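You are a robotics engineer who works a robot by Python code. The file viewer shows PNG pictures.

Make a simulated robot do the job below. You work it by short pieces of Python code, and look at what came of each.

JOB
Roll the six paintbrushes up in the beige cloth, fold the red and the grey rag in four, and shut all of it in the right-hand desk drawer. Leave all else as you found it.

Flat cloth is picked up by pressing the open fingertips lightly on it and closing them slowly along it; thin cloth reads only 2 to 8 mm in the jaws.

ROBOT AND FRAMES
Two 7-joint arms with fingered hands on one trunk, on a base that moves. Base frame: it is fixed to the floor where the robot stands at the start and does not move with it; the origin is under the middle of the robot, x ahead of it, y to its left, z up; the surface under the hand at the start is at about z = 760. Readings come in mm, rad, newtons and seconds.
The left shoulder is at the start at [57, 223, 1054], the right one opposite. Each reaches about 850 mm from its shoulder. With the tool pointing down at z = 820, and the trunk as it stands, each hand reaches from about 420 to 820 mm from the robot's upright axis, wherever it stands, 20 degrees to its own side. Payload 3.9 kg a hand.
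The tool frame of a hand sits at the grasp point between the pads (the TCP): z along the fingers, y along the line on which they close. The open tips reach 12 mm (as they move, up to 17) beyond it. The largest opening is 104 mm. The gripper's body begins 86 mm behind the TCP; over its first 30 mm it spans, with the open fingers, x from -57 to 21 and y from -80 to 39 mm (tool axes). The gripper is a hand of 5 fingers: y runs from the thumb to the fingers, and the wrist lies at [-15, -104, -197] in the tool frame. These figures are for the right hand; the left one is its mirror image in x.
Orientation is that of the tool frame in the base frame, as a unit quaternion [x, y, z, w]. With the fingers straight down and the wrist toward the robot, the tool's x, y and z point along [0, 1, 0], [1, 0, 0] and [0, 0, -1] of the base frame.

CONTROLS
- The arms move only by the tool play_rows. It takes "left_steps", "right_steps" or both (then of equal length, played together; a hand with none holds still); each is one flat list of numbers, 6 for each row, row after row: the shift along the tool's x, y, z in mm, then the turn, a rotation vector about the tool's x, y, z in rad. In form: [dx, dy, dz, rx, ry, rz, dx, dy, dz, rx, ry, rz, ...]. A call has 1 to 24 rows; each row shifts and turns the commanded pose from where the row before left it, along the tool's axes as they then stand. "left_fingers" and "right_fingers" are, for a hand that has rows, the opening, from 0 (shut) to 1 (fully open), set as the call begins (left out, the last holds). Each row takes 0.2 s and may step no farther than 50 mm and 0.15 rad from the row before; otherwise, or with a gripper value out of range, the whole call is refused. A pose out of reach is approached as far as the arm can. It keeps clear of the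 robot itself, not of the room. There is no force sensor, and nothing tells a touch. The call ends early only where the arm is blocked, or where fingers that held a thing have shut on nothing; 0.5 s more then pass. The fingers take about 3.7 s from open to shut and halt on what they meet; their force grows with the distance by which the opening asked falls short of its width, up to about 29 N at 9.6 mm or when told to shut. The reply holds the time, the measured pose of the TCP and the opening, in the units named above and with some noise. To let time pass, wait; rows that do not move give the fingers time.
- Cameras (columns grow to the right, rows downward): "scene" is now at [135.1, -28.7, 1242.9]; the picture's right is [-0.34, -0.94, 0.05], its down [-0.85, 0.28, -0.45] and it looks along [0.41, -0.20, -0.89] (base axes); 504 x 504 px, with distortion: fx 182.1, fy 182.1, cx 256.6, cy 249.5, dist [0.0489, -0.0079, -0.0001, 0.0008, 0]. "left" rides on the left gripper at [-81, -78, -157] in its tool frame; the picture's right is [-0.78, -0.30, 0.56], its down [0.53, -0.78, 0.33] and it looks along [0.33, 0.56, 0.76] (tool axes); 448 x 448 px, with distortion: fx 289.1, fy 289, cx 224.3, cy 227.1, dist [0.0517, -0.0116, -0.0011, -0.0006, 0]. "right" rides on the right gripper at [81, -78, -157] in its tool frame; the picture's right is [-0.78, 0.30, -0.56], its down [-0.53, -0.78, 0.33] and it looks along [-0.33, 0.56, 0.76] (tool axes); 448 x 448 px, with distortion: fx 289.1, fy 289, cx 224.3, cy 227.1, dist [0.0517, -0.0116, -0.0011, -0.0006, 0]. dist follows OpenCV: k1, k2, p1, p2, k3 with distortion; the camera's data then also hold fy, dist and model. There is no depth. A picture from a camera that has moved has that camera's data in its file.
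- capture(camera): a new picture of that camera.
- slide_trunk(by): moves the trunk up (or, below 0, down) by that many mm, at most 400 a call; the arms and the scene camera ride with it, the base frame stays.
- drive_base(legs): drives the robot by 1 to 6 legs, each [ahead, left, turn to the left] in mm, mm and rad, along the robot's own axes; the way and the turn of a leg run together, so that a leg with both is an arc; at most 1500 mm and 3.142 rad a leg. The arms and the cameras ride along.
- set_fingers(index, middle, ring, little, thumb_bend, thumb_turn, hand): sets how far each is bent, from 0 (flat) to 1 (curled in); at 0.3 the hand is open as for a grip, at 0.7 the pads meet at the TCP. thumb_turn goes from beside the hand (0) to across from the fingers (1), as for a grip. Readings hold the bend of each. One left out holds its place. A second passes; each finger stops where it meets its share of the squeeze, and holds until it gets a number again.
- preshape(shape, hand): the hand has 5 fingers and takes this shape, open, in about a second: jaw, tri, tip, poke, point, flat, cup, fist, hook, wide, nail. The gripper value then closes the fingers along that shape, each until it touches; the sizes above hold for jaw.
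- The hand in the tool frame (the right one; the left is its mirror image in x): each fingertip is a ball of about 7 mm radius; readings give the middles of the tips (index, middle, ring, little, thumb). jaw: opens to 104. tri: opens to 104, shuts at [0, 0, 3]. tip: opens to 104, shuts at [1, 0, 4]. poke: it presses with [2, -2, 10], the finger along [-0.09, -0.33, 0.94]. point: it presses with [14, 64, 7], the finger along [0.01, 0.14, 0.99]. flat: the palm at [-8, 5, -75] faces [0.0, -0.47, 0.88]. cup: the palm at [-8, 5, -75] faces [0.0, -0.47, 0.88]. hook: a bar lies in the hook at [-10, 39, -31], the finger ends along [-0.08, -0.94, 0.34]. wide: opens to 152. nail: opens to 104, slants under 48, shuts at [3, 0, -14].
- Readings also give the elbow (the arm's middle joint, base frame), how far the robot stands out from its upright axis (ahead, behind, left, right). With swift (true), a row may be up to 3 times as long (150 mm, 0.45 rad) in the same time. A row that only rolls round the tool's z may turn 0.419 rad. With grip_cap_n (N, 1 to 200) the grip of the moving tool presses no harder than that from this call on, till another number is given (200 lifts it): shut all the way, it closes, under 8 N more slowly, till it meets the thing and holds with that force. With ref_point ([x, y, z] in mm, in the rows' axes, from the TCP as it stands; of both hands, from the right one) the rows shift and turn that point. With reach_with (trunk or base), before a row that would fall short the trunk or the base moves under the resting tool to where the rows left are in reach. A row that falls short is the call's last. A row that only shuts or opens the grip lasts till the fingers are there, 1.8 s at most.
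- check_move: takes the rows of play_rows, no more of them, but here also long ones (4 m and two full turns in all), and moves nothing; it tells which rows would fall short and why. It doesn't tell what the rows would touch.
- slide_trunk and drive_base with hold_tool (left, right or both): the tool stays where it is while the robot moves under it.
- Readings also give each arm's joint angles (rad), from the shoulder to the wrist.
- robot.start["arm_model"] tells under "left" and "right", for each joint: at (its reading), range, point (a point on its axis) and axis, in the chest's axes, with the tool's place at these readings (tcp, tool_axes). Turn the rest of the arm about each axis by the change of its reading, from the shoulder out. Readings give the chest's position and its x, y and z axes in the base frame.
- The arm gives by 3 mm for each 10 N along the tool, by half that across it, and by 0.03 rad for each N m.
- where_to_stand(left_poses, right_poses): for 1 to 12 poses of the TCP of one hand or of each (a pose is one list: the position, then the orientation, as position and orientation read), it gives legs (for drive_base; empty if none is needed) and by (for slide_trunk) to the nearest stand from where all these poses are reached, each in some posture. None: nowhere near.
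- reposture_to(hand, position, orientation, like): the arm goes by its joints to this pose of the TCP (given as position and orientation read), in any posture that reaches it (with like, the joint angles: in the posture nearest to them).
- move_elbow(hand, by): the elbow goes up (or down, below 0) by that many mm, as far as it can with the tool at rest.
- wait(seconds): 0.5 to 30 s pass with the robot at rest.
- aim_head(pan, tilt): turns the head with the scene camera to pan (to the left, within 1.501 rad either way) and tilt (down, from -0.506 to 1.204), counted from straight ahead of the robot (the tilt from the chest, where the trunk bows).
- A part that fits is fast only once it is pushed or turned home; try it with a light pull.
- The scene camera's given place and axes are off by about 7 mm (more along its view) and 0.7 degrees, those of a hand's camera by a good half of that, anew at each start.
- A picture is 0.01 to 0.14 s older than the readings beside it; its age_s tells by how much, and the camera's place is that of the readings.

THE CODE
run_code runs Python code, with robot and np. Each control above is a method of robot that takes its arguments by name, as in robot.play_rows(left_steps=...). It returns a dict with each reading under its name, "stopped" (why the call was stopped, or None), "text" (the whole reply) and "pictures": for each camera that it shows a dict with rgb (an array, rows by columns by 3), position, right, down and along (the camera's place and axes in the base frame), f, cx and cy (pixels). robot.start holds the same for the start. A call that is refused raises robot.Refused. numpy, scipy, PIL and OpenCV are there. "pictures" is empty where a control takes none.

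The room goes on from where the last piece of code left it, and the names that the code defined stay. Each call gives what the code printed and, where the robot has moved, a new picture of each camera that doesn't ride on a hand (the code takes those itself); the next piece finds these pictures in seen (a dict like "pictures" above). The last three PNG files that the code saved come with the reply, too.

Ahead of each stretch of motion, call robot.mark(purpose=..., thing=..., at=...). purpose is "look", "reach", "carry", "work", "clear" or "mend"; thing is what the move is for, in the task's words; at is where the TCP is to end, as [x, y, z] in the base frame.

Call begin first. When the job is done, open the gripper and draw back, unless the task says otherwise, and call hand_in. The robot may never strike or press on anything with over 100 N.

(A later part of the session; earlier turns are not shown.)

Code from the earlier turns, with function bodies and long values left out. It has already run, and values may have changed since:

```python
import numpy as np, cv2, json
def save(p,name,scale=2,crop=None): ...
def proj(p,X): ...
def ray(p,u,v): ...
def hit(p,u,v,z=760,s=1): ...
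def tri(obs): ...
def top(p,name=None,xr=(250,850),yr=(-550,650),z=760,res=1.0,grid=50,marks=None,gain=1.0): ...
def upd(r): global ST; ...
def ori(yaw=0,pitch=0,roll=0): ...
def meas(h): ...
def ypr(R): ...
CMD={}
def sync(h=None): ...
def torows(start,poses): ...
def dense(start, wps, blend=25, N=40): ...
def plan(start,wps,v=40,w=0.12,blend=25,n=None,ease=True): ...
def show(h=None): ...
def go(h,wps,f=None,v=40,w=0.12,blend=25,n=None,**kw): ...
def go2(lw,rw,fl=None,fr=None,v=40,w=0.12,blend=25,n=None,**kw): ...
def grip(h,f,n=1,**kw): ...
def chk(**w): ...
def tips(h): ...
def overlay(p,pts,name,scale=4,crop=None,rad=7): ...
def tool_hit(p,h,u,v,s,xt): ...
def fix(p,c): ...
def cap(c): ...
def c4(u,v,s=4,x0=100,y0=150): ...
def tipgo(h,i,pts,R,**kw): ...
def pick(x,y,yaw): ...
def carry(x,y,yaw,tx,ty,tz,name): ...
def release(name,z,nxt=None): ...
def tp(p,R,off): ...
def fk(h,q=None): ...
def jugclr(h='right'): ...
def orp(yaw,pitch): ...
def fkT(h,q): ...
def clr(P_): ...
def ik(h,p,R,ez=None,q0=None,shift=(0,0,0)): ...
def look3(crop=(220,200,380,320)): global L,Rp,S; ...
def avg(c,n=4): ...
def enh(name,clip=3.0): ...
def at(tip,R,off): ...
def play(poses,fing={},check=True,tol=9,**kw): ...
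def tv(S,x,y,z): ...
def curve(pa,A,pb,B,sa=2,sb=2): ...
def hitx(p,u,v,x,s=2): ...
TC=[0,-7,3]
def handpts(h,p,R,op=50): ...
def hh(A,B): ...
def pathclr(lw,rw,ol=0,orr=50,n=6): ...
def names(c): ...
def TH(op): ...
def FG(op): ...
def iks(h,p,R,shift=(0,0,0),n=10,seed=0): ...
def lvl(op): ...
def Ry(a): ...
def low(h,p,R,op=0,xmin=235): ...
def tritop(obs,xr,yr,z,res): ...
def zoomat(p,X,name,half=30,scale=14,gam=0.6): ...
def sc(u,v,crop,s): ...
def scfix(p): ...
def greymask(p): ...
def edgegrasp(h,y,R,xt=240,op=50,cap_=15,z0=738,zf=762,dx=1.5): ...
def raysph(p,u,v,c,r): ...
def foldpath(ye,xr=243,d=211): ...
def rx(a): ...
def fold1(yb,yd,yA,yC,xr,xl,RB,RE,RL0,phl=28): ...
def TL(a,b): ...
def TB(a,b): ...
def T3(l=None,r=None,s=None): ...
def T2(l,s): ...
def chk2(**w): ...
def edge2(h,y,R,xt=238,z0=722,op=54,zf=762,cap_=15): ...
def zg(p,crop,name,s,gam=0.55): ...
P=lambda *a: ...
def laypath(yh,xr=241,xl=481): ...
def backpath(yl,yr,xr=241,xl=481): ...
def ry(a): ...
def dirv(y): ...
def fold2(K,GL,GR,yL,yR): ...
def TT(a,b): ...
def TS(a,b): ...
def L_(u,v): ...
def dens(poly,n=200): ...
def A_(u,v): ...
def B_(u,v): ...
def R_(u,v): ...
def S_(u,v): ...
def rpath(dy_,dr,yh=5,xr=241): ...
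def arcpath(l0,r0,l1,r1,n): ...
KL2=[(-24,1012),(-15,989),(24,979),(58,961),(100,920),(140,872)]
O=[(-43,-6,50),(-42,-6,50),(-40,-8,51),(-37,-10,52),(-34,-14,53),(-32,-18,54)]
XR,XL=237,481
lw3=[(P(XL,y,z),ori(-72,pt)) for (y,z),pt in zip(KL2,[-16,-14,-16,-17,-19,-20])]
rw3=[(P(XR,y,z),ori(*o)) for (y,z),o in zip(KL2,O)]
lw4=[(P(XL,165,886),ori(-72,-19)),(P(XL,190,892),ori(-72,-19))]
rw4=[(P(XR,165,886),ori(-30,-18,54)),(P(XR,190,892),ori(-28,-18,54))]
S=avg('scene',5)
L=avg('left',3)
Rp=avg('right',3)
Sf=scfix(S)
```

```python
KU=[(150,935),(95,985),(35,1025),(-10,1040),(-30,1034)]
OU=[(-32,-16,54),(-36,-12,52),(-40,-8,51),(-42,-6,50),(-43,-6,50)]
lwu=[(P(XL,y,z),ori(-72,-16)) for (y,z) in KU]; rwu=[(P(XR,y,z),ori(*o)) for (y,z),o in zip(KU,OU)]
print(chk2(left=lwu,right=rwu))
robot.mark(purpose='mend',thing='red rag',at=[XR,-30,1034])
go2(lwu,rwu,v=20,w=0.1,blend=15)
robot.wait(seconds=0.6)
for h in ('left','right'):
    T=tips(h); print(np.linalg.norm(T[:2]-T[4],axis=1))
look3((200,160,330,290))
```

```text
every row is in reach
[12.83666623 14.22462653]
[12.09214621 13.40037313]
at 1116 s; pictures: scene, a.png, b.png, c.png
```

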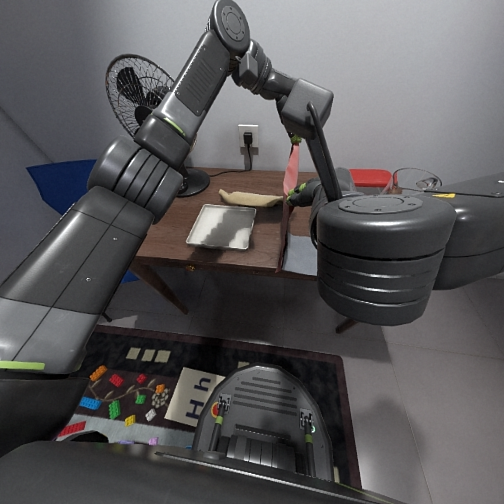

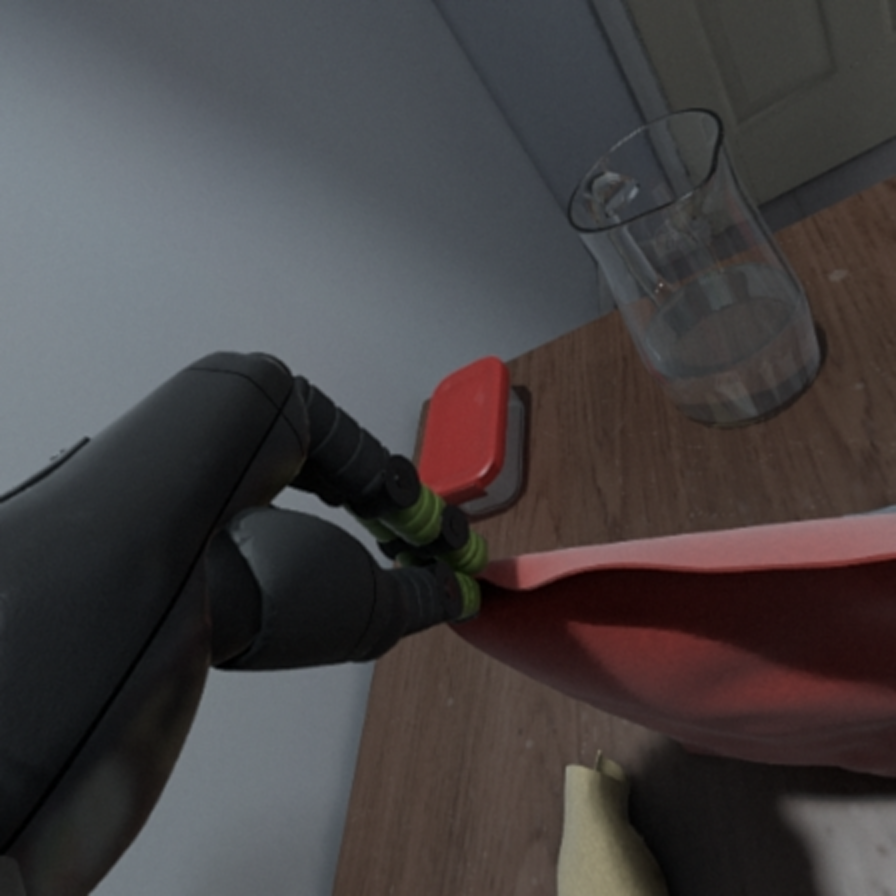

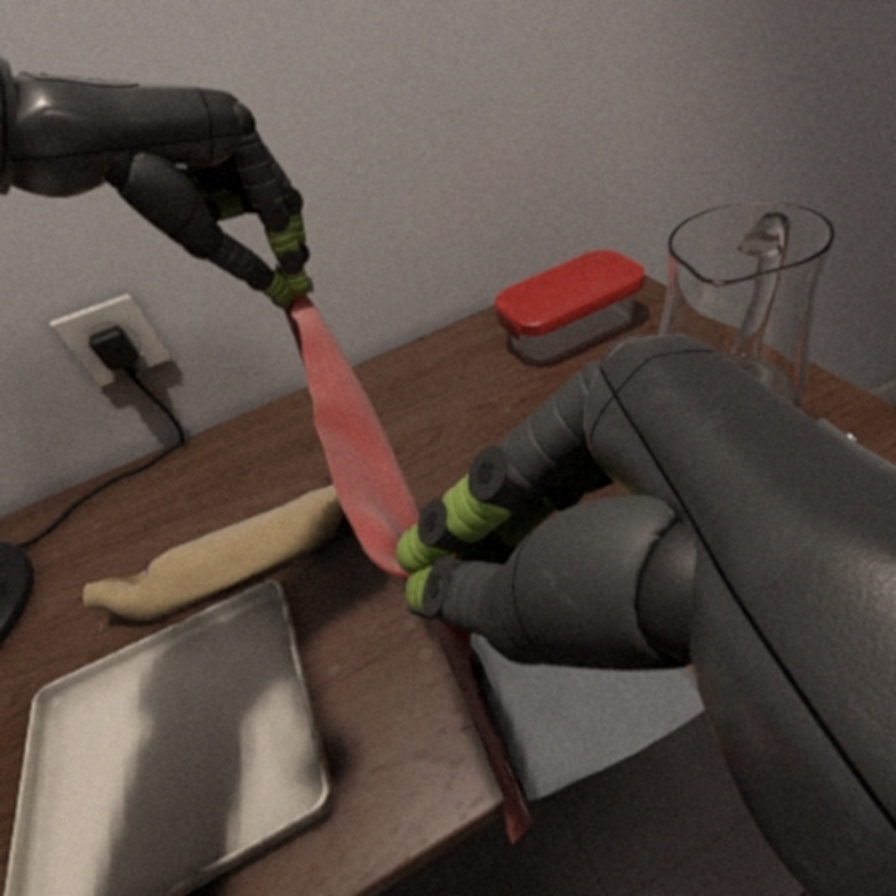

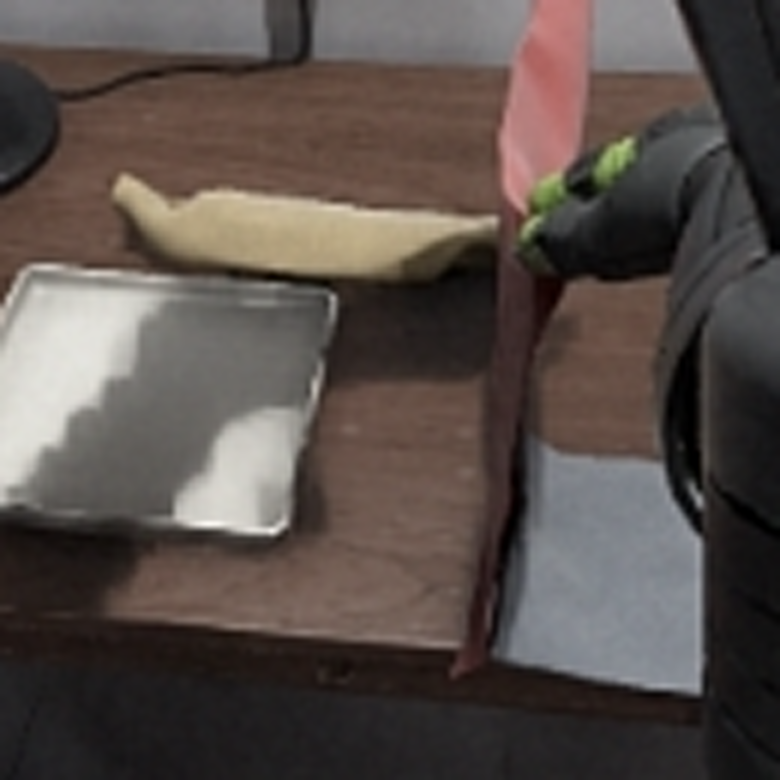

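```python
Sf=scfix(S)
X,e=tri([(Rp,513,843,2),(Sf,*sc(452,680,(200,160),6),1)]); print(X,e)
for z in (760,770,780,790,800,810): print(hit(Rp,513,843,z,2).round(),hit(Sf,*sc(452,680,(200,160),6),z).round())
print('grey',hit(Rp,530,800,760,2).round(),hit(Sf,*sc(492,657,(200,160),6),760).round())
print('tray',hit(Rp,328,795,777,2).round(),hit(Rp,278,581,777,2).round(),hit(Rp,35,693,777,2).round())
zg(Rp,(190,280,320,440),'a.png',7,0.7)
```

```text
[226.17761246 -12.27785751 768.28084366] [1.7074868890053423, 1.707486889005345]
[228. -10. 760.] [231. -14. 760.]
[226. -11. 770.] [225. -14. 770.]
[224. -11. 780.] [219. -14. 780.]
[221. -11. 790.] [214. -14. 790.]
[219. -11. 800.] [208. -13. 800.]
[216. -11. 810.] [203. -13. 810.]
grey [244. -31. 760.] [247. -33. 760.]
tray [303.  88. 777.] [495.  87. 777.] [499. 299. 777.]
at 1116 s; pictures: a.png
```

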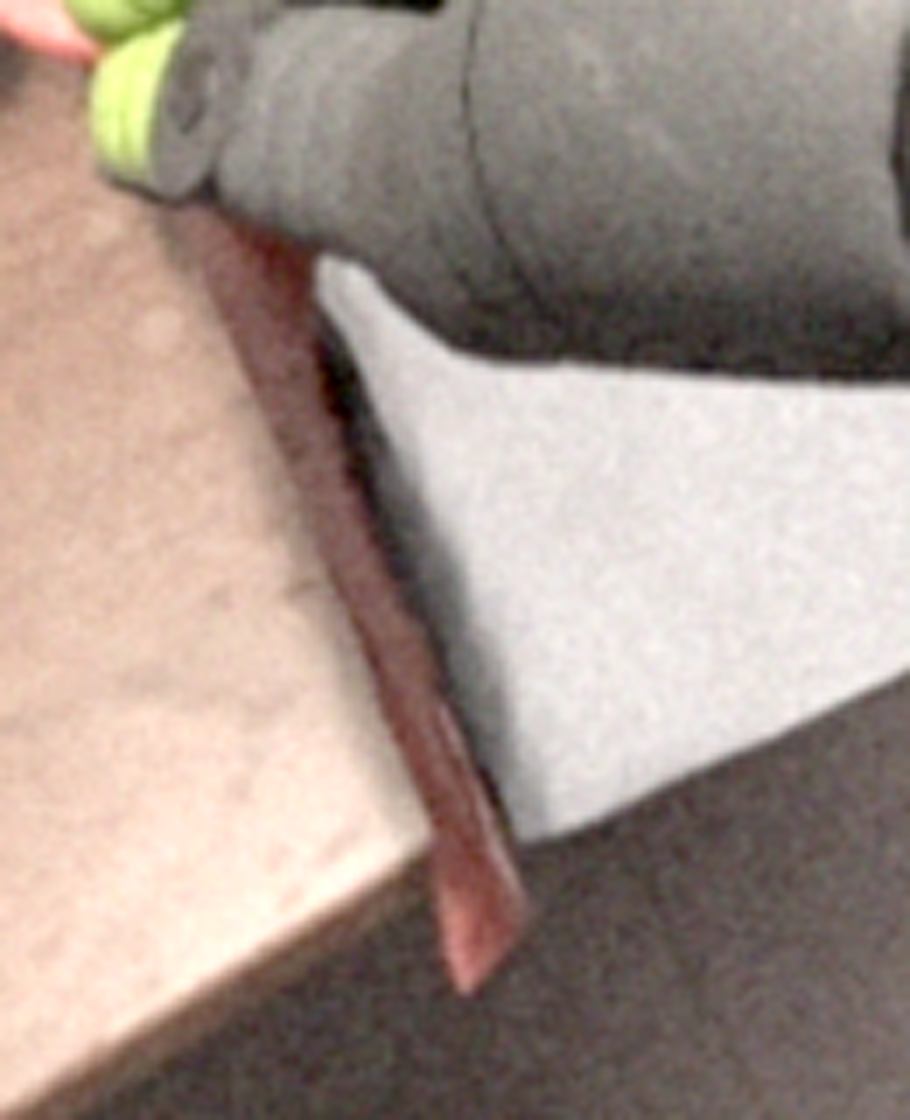

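```python
K5=[(-12,1026),(14,1015),(40,1003)]
O5=[(-42,-6,50),(-41,-7,50),(-39,-8,51)]
lw5=[(P(XL,y,z),ori(-72,-16)) for (y,z) in K5]; rw5=[(P(XR,y,z),ori(*o)) for (y,z),o in zip(K5,O5)]
robot.mark(purpose='work',thing='red rag',at=[XR,150,886])
go2(lw5,rw5,v=11,w=0.1,blend=12)
look3((200,160,330,290)); zg(Rp,(190,280,350,440),'b.png',6,0.7)
```

```text
at 1119 s; pictures: scene, a.png, c.png, b.png
```

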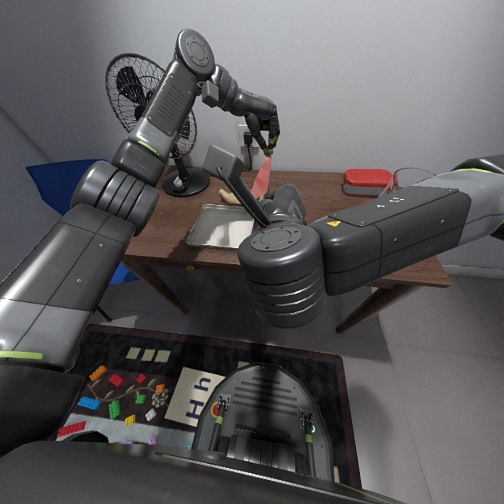

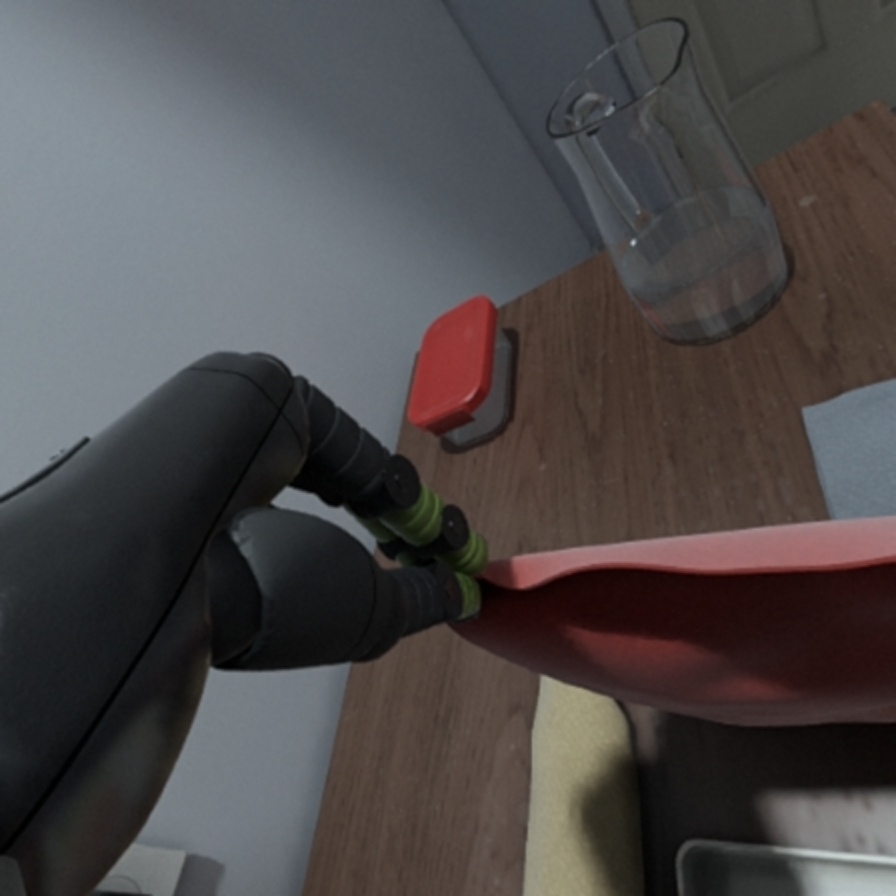

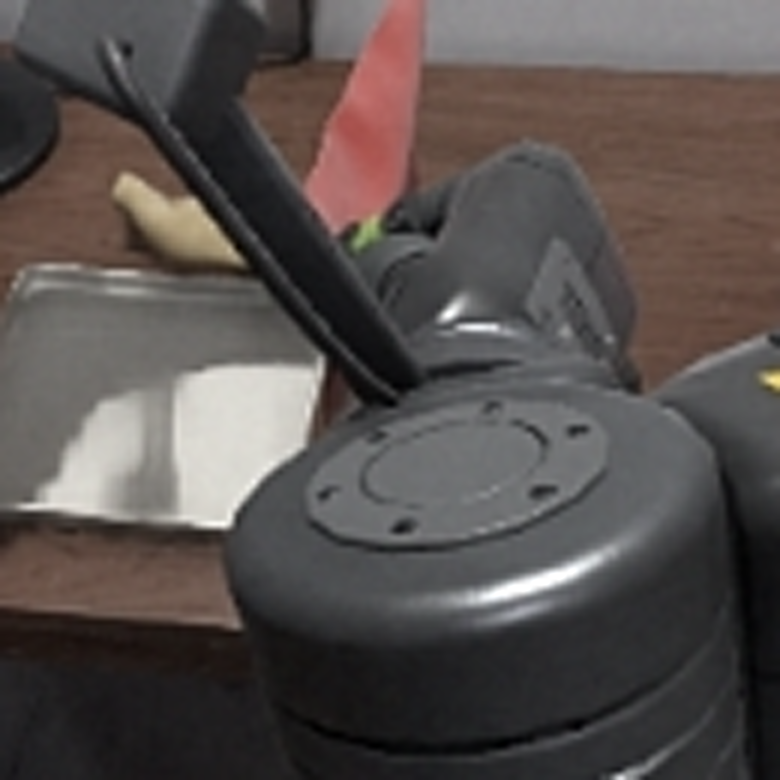

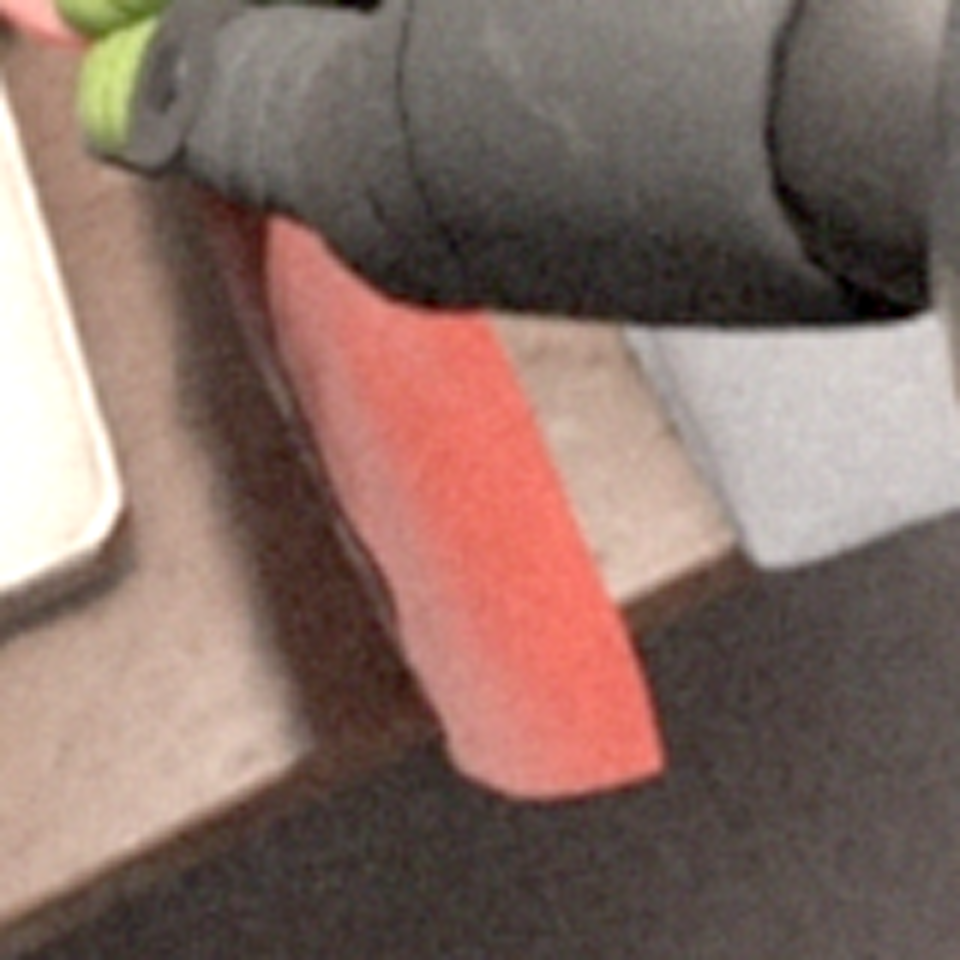

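```python
print(hit(Rp,*sc(663,768,(190,280),6),758).round(),hit(Rp,*sc(490,320,(190,280),6),761).round())
K6=[(66,982),(104,938),(143,888)]
O6=[(-37,-10,52),(-34,-14,53),(-32,-18,54)]
lw6=[(P(XL,y,z),ori(-72,pt)) for (y,z),pt in zip(K6,[-17,-18,-19])]; rw6=[(P(XR,y,z),ori(*o)) for (y,z),o in zip(K6,O6)]
go2(lw6,rw6,v=15,w=0.1,blend=12)
S=avg('scene',5); L=avg('left',3); Rp=avg('right',3); Sf=scfix(S)
zg(L,(240,110,448,330),'a.png',5,0.7); top(Sf,'b.png',(180,620),(-200,320),762,0.5); save(Rp,'c.png',2)
```

```text
[223.   3. 758.] [316.  -6. 761.]
at 1122 s; pictures: scene, a.png, b.png, c.png
```

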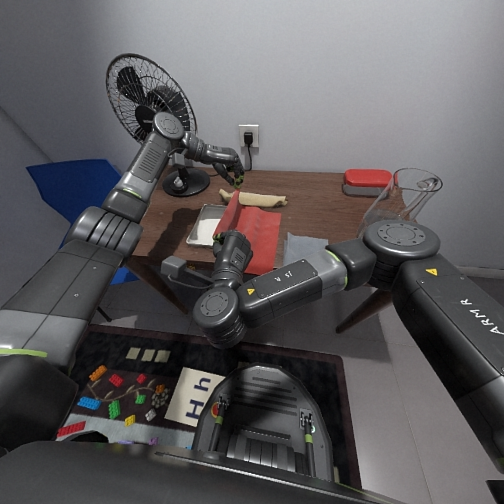

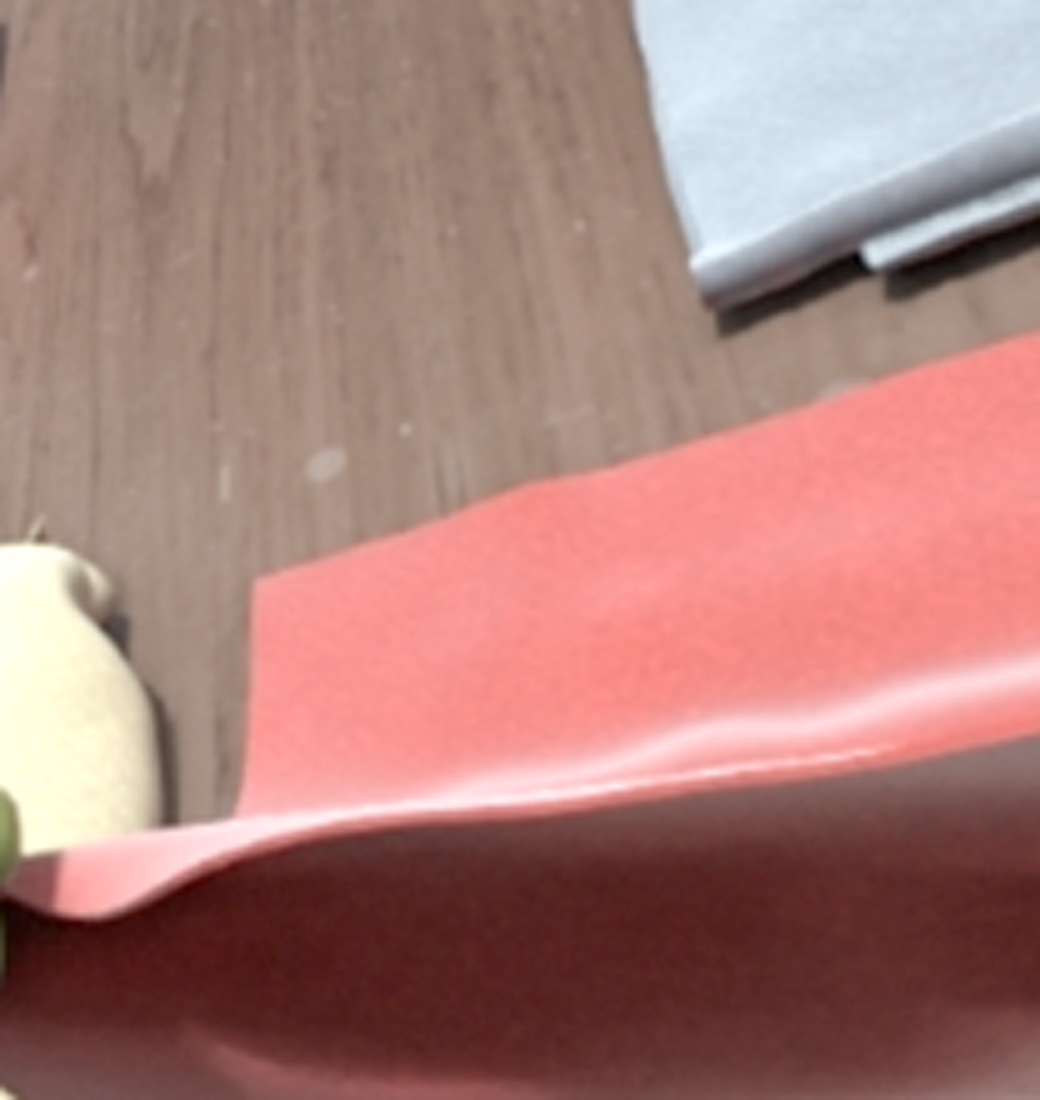

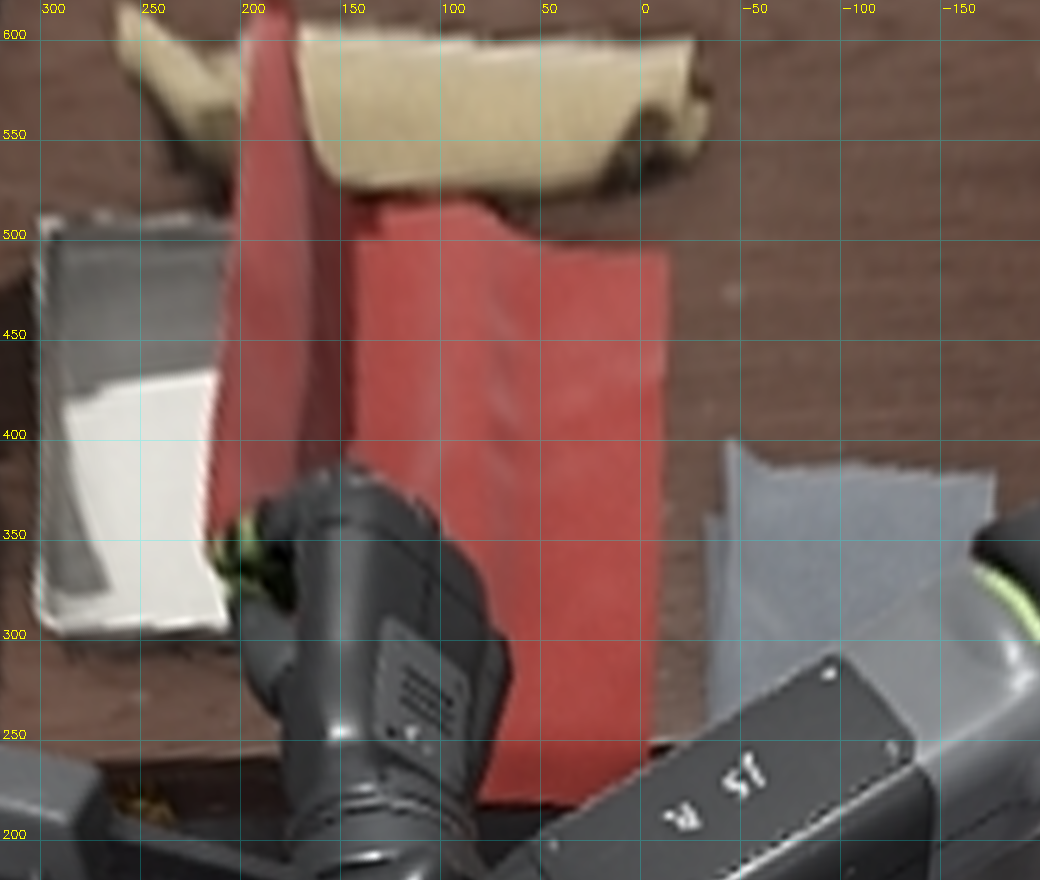

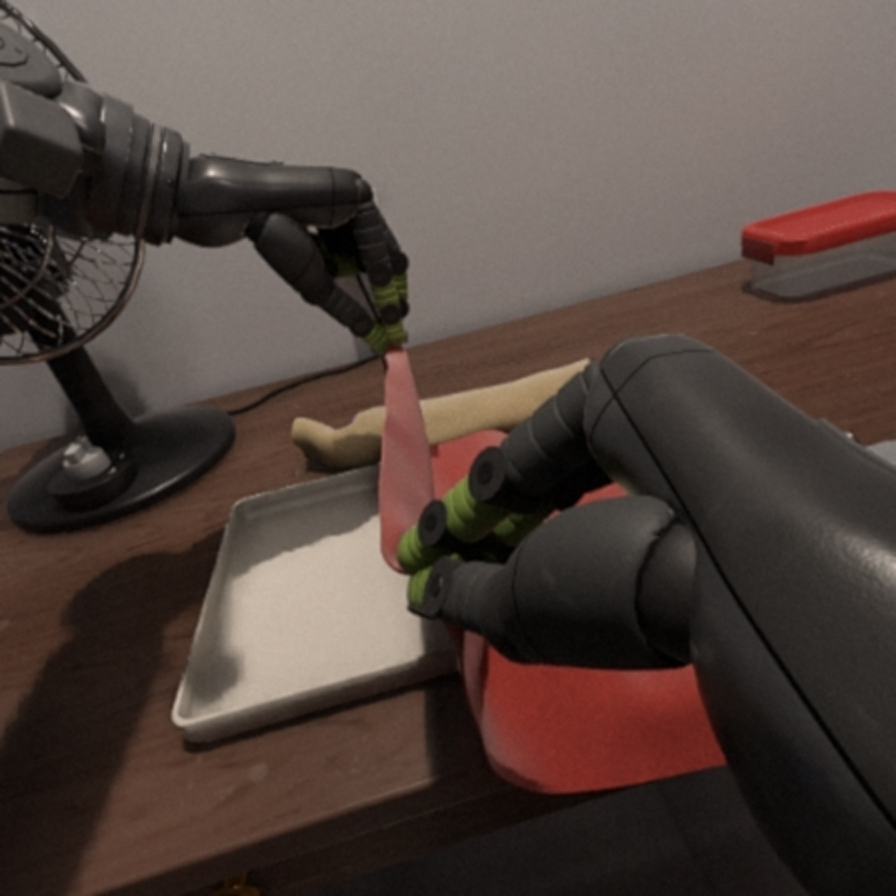

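```python
yl,yr=2,12
K=[(105,862,(-36,-8,60),-8),(58,827,(-39,0,66),2),(26,797,(-41,4,69),7),(0,779,(-42,8,73),10)]
lb=[(P(XL+1,yl+dy,z),ori(-74,pt,6)) for dy,z,o_,pt in K]; rb=[(P(XR,yr+dy,z+2),ori(*o_)) for dy,z,o_,pt in K]
print(chk2(left=lb,right=rb),low('left',*lb[-1]),low('right',*rb[-1],xmin=245))
robot.mark(purpose='work',thing='red rag',at=[XR,yr,781])
go2(lb,rb,v=14,w=0.1,blend=12)
show()
S=avg('scene',5); L=avg('left',3); Rp=avg('right',3); Sf=scfix(S)
save(L,'a.png',2); top(Sf,'b.png',(180,620),(-200,320),762,0.5); save(Rp,'c.png',2)
```

```text
every row is in reach 767.2 777.8
left [482.4   1.7 780.3] [-73.9   9.9   6.1] err [ 0.4 -0.3  1.3] open 0.0 elbow [173.0, 176.0, 987.0] q [ 1.53 -0.04 -1.    0.46  1.27 -1.24 -0.96]
right [236.4  11.5 780.8] [-42.    8.   73.2] err [-0.6 -0.5 -0.2] open 0.0 elbow [-17.0, -359.0, 770.0] q [ 0.6   0.43 -1.29  2.17 -0.62 -1.35  2.71]
at 1127 s; pictures: scene, a.png, b.png, c.png
```

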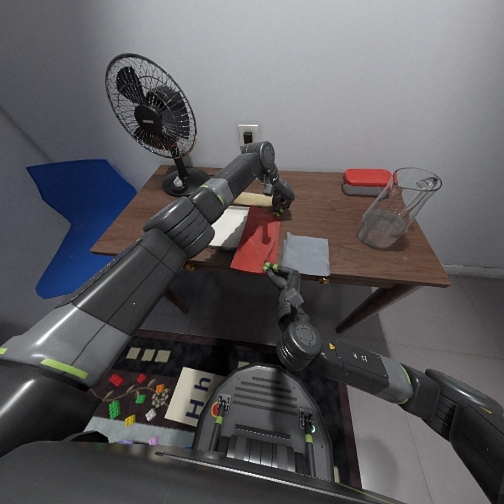

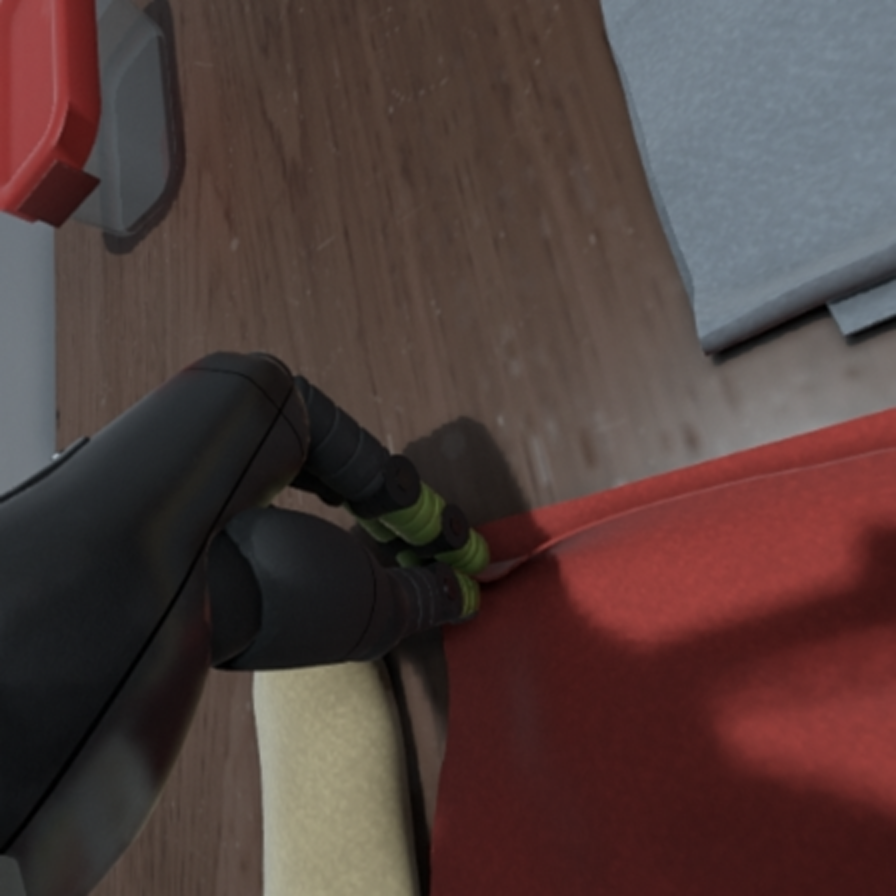

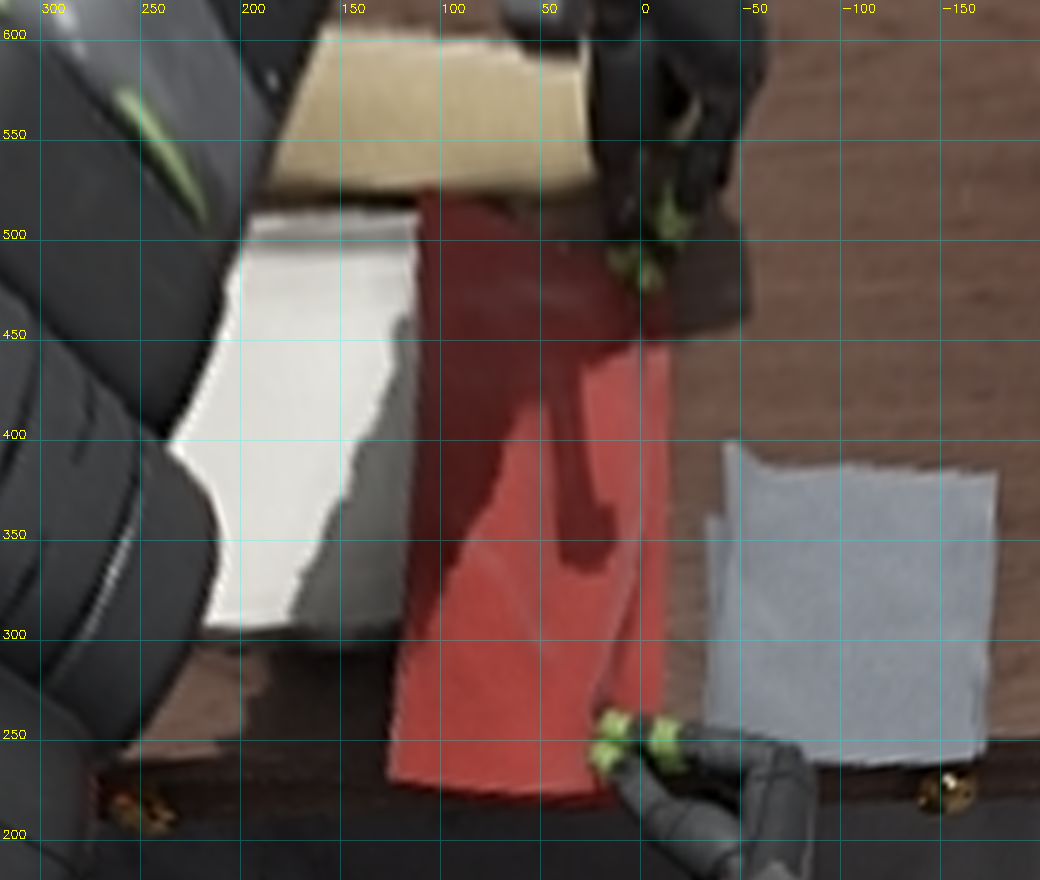

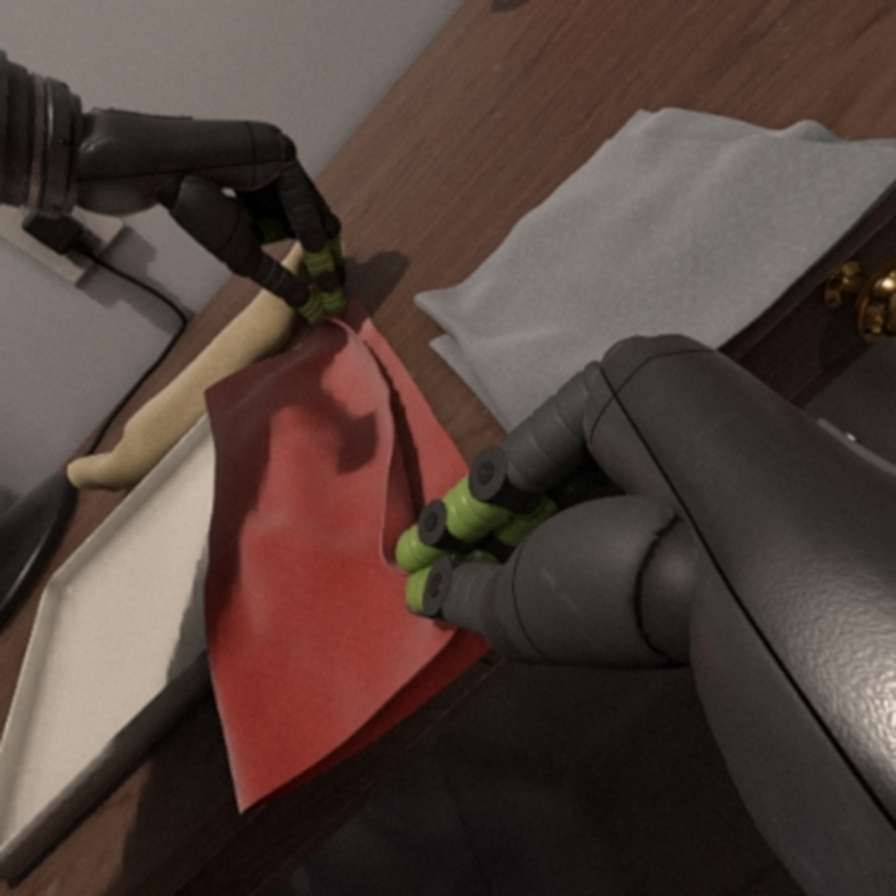

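```python
Rl=CMD['left'][1]; Rr=CMD['right'][1]
robot.mark(purpose='clear',thing='red rag',at=[215,-20,810])
go2([(P(XL+1,-2,778),Rl)],[(P(XR,6,779),Rr)],v=6)
go2([(P(XL+1,-8,778),Rl)],[(P(XR,2,779),Rr)],0.25,0.2,v=2,n=4)
go2([(P(XL+1,-32,779),Rl),(P(XL-10,-42,830),ori(-70,4,4))],[(P(XR-4,-10,783),Rr),(P(XR-28,-24,815),ori(-34,-4,62))],v=14,blend=10)
S=avg('scene',5); L=avg('left',3); Rp=avg('right',3); Sf=scfix(S)
save(L,'a.png',2); top(Sf,'b.png',(180,620),(-200,320),762,0.5); save(Rp,'c.png',2)
```

```text
at 1131 s; pictures: scene, a.png, b.png, c.png
```

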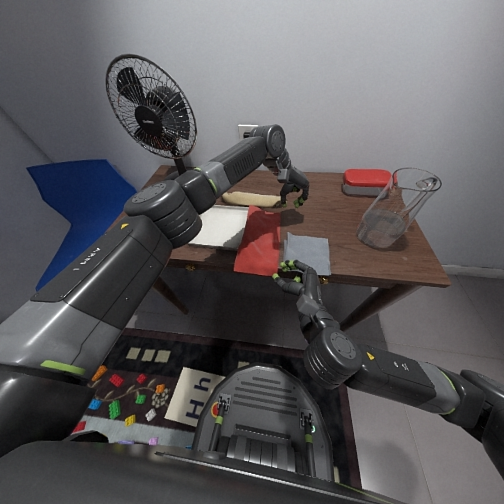

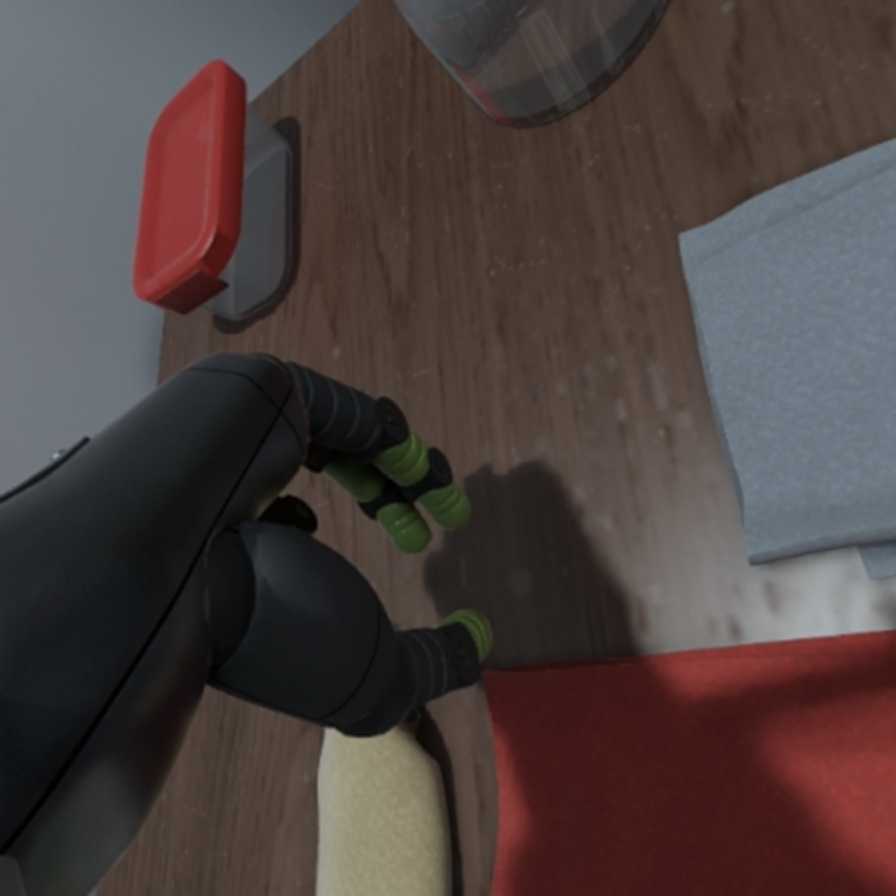

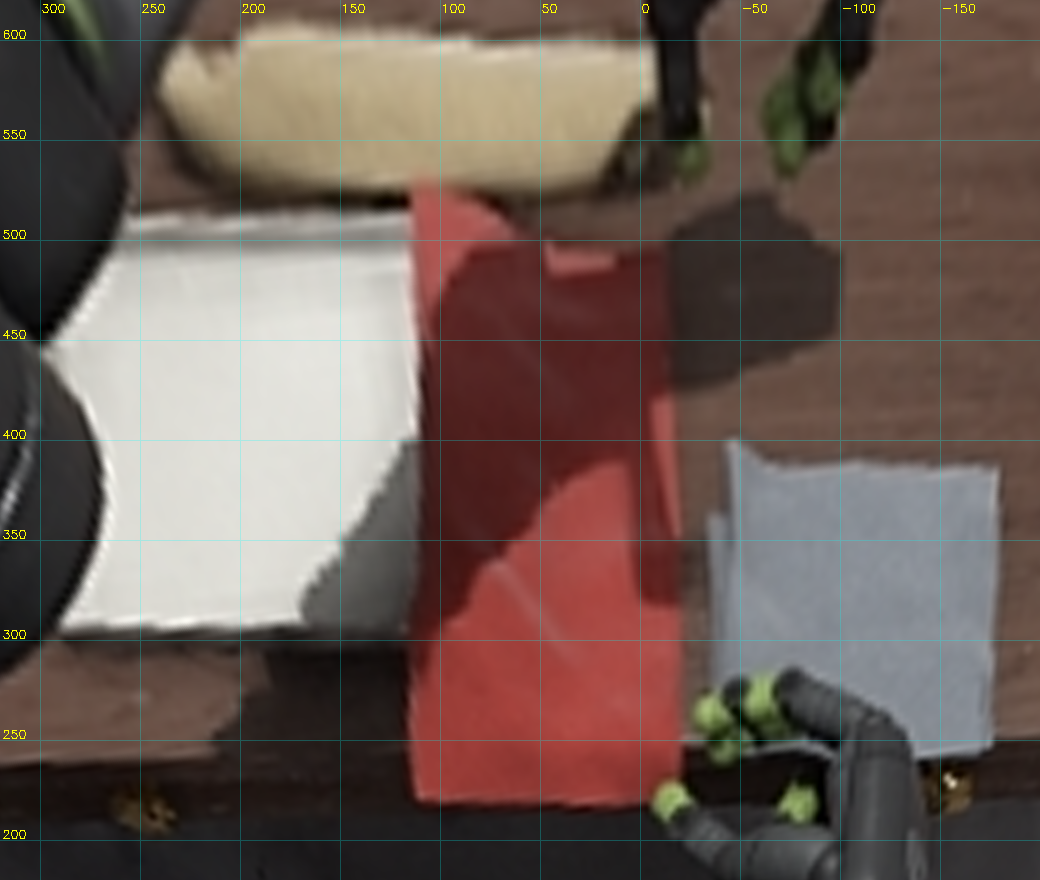

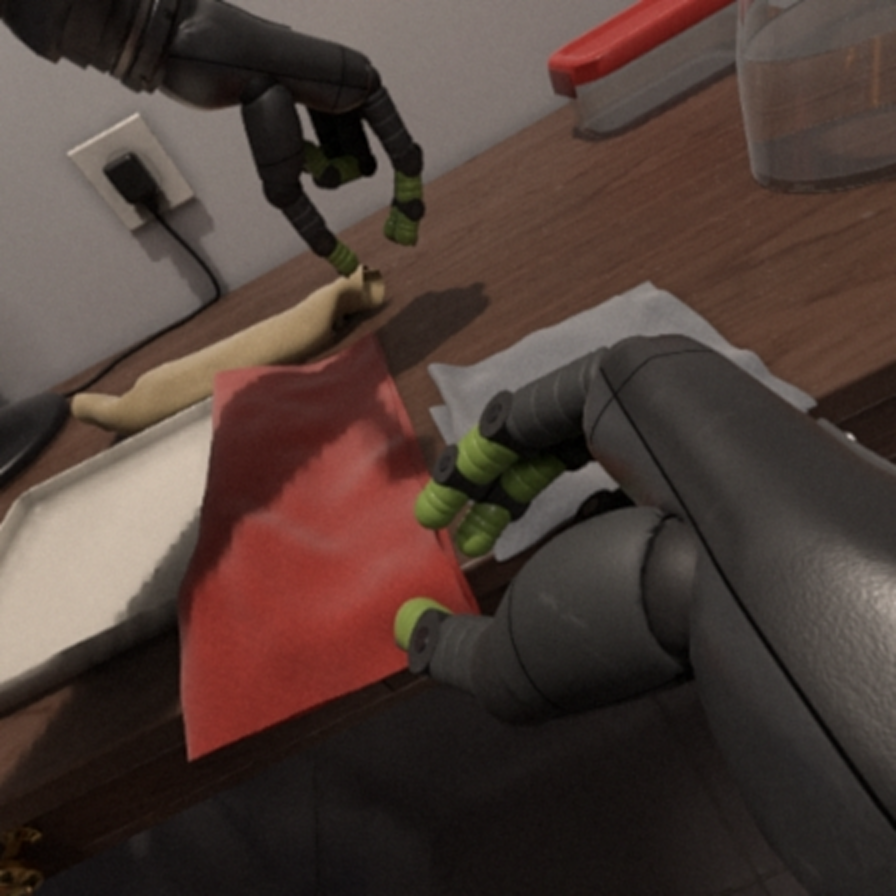

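```python
print(hit(Rp,190,760,757,2).round(),hit(Rp,400,672,757,2).round(),hit(Rp,478,610,760,2).round(),hit(Rp,218,375,785,2).round(),hit(Rp,374,335,762,2).round())
K2=[(238,800,10),(230,865,34),(222,925,55),(245,900,61),(288,880,68),(322,848,73),(341,812,77)]
for a,b in [(-46,10),(-40,16),(-34,22),(-28,28)]:
    GL=ori(a,-68); GR=ori(b,-70); yL,yR=98,10
    lw=[(P(400,30,900),ori(-62,-12)),(P(270,120,870),ori(-52,-40)),at([190,yL+42,765],ori(a,-60),TH(54)),at([196,yL+30,716],GL,TH(54))]
    rw=[(P(190,-30,815),ori(-20,-20,45)),(P(180,-30,800),ori(0,-42,22)),at([182,yR-18,745],ori(b,-62,4),TH(54)),at([196,yR-12,716],GR,TH(54))]
    gl=[at([243,yL,720],GL,TH(54)),at([239,yL,752],GL,TH(54)),at([240,yL,763],GL,TC)]; gr=[at([243,yR,720],GR,TH(54)),at([239,yR,752],GR,TH(54)),at([240,yR,763],GR,TC)]
    fl,fr=fold2(K2,GL,GR,yL,yR)
    print(a,b,chk2(left=lw+gl+fl,right=rw+gr+fr)[:200],min(pathclr(lw+gl,rw+gr,54,54)),min(pathclr(lw+gl+fl,rw+gr+fr,0,0)[-35:]))
```

```text
[226. 118. 757.] [220.  19. 757.] [229. -20. 760.] [526. 120. 785.] [508.  -7. 762.]
-46 10 every row is in reach 42 56
-40 16 every row is in reach 41 57
-34 22 every row is in reach 41 57
-28 28 left hand would fall short: row 9, 10 (row 9: joint 4 at its end (1 is at the shoulder); short by 9.0 mm and 0.052 rad; another posture of the arm reaches the last pose; with reach_with the robot look 41 57
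at 1131 s; pictures: scene
```

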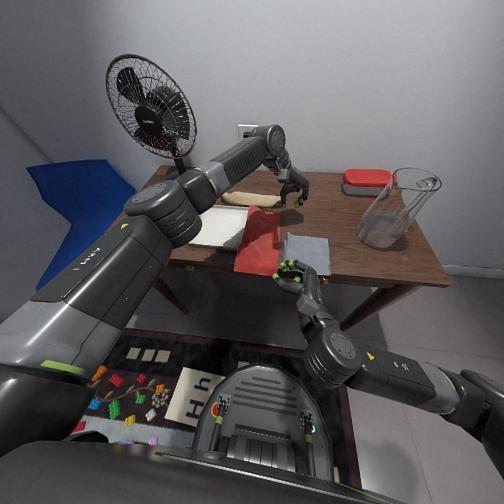

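```python
a,b=-43,13
GL=ori(a,-68); GR=ori(b,-70); yL,yR=99,10
lw=[(P(400,30,900),ori(-62,-12)),(P(265,122,868),ori(-52,-40)),at([182,yL+44,762],ori(a,-60),TH(54)),at([188,yL+36,714],GL,TH(54))]
rw=[(P(190,-30,815),ori(-20,-20,45)),(P(178,-30,800),ori(0,-42,22)),at([178,yR-18,745],ori(b,-62,4),TH(54)),at([188,yR-12,714],GR,TH(54))]
robot.mark(purpose='reach',thing='red rag',at=at([240,yR,763],GR,TC)[0].tolist())
go2(lw,rw,0.53,0.53,v=32,w=0.13)
show()
L=avg('left',4); Rp=avg('right',5); S=avg('scene',4)
zg(L,(120,120,420,380),'a.png',4,0.6); zg(Rp,(30,120,330,380),'b.png',4,0.6); save(S,'c.png',8,(200,220,320,320))
```

```text
left [195.3 128.2 749.1] [-42.9 -68.   -0.1] err [ 0.  -0.   2.5] open 53.3 elbow [-167.0, 467.0, 849.0] q [ 0.    0.96 -0.66  1.95  0.61  0.64  0.01]
right [ 1.967e+02 -1.000e-01  7.471e+02] [ 13.5 -69.9  -0.6] err [ 0.1 -0.1  0.1] open 52.6 elbow [15.0, -357.0, 787.0] q [ 0.75  0.42 -1.8   1.9  -1.4  -1.54  1.78]
at 1136 s; pictures: scene, a.png, b.png, c.png
```

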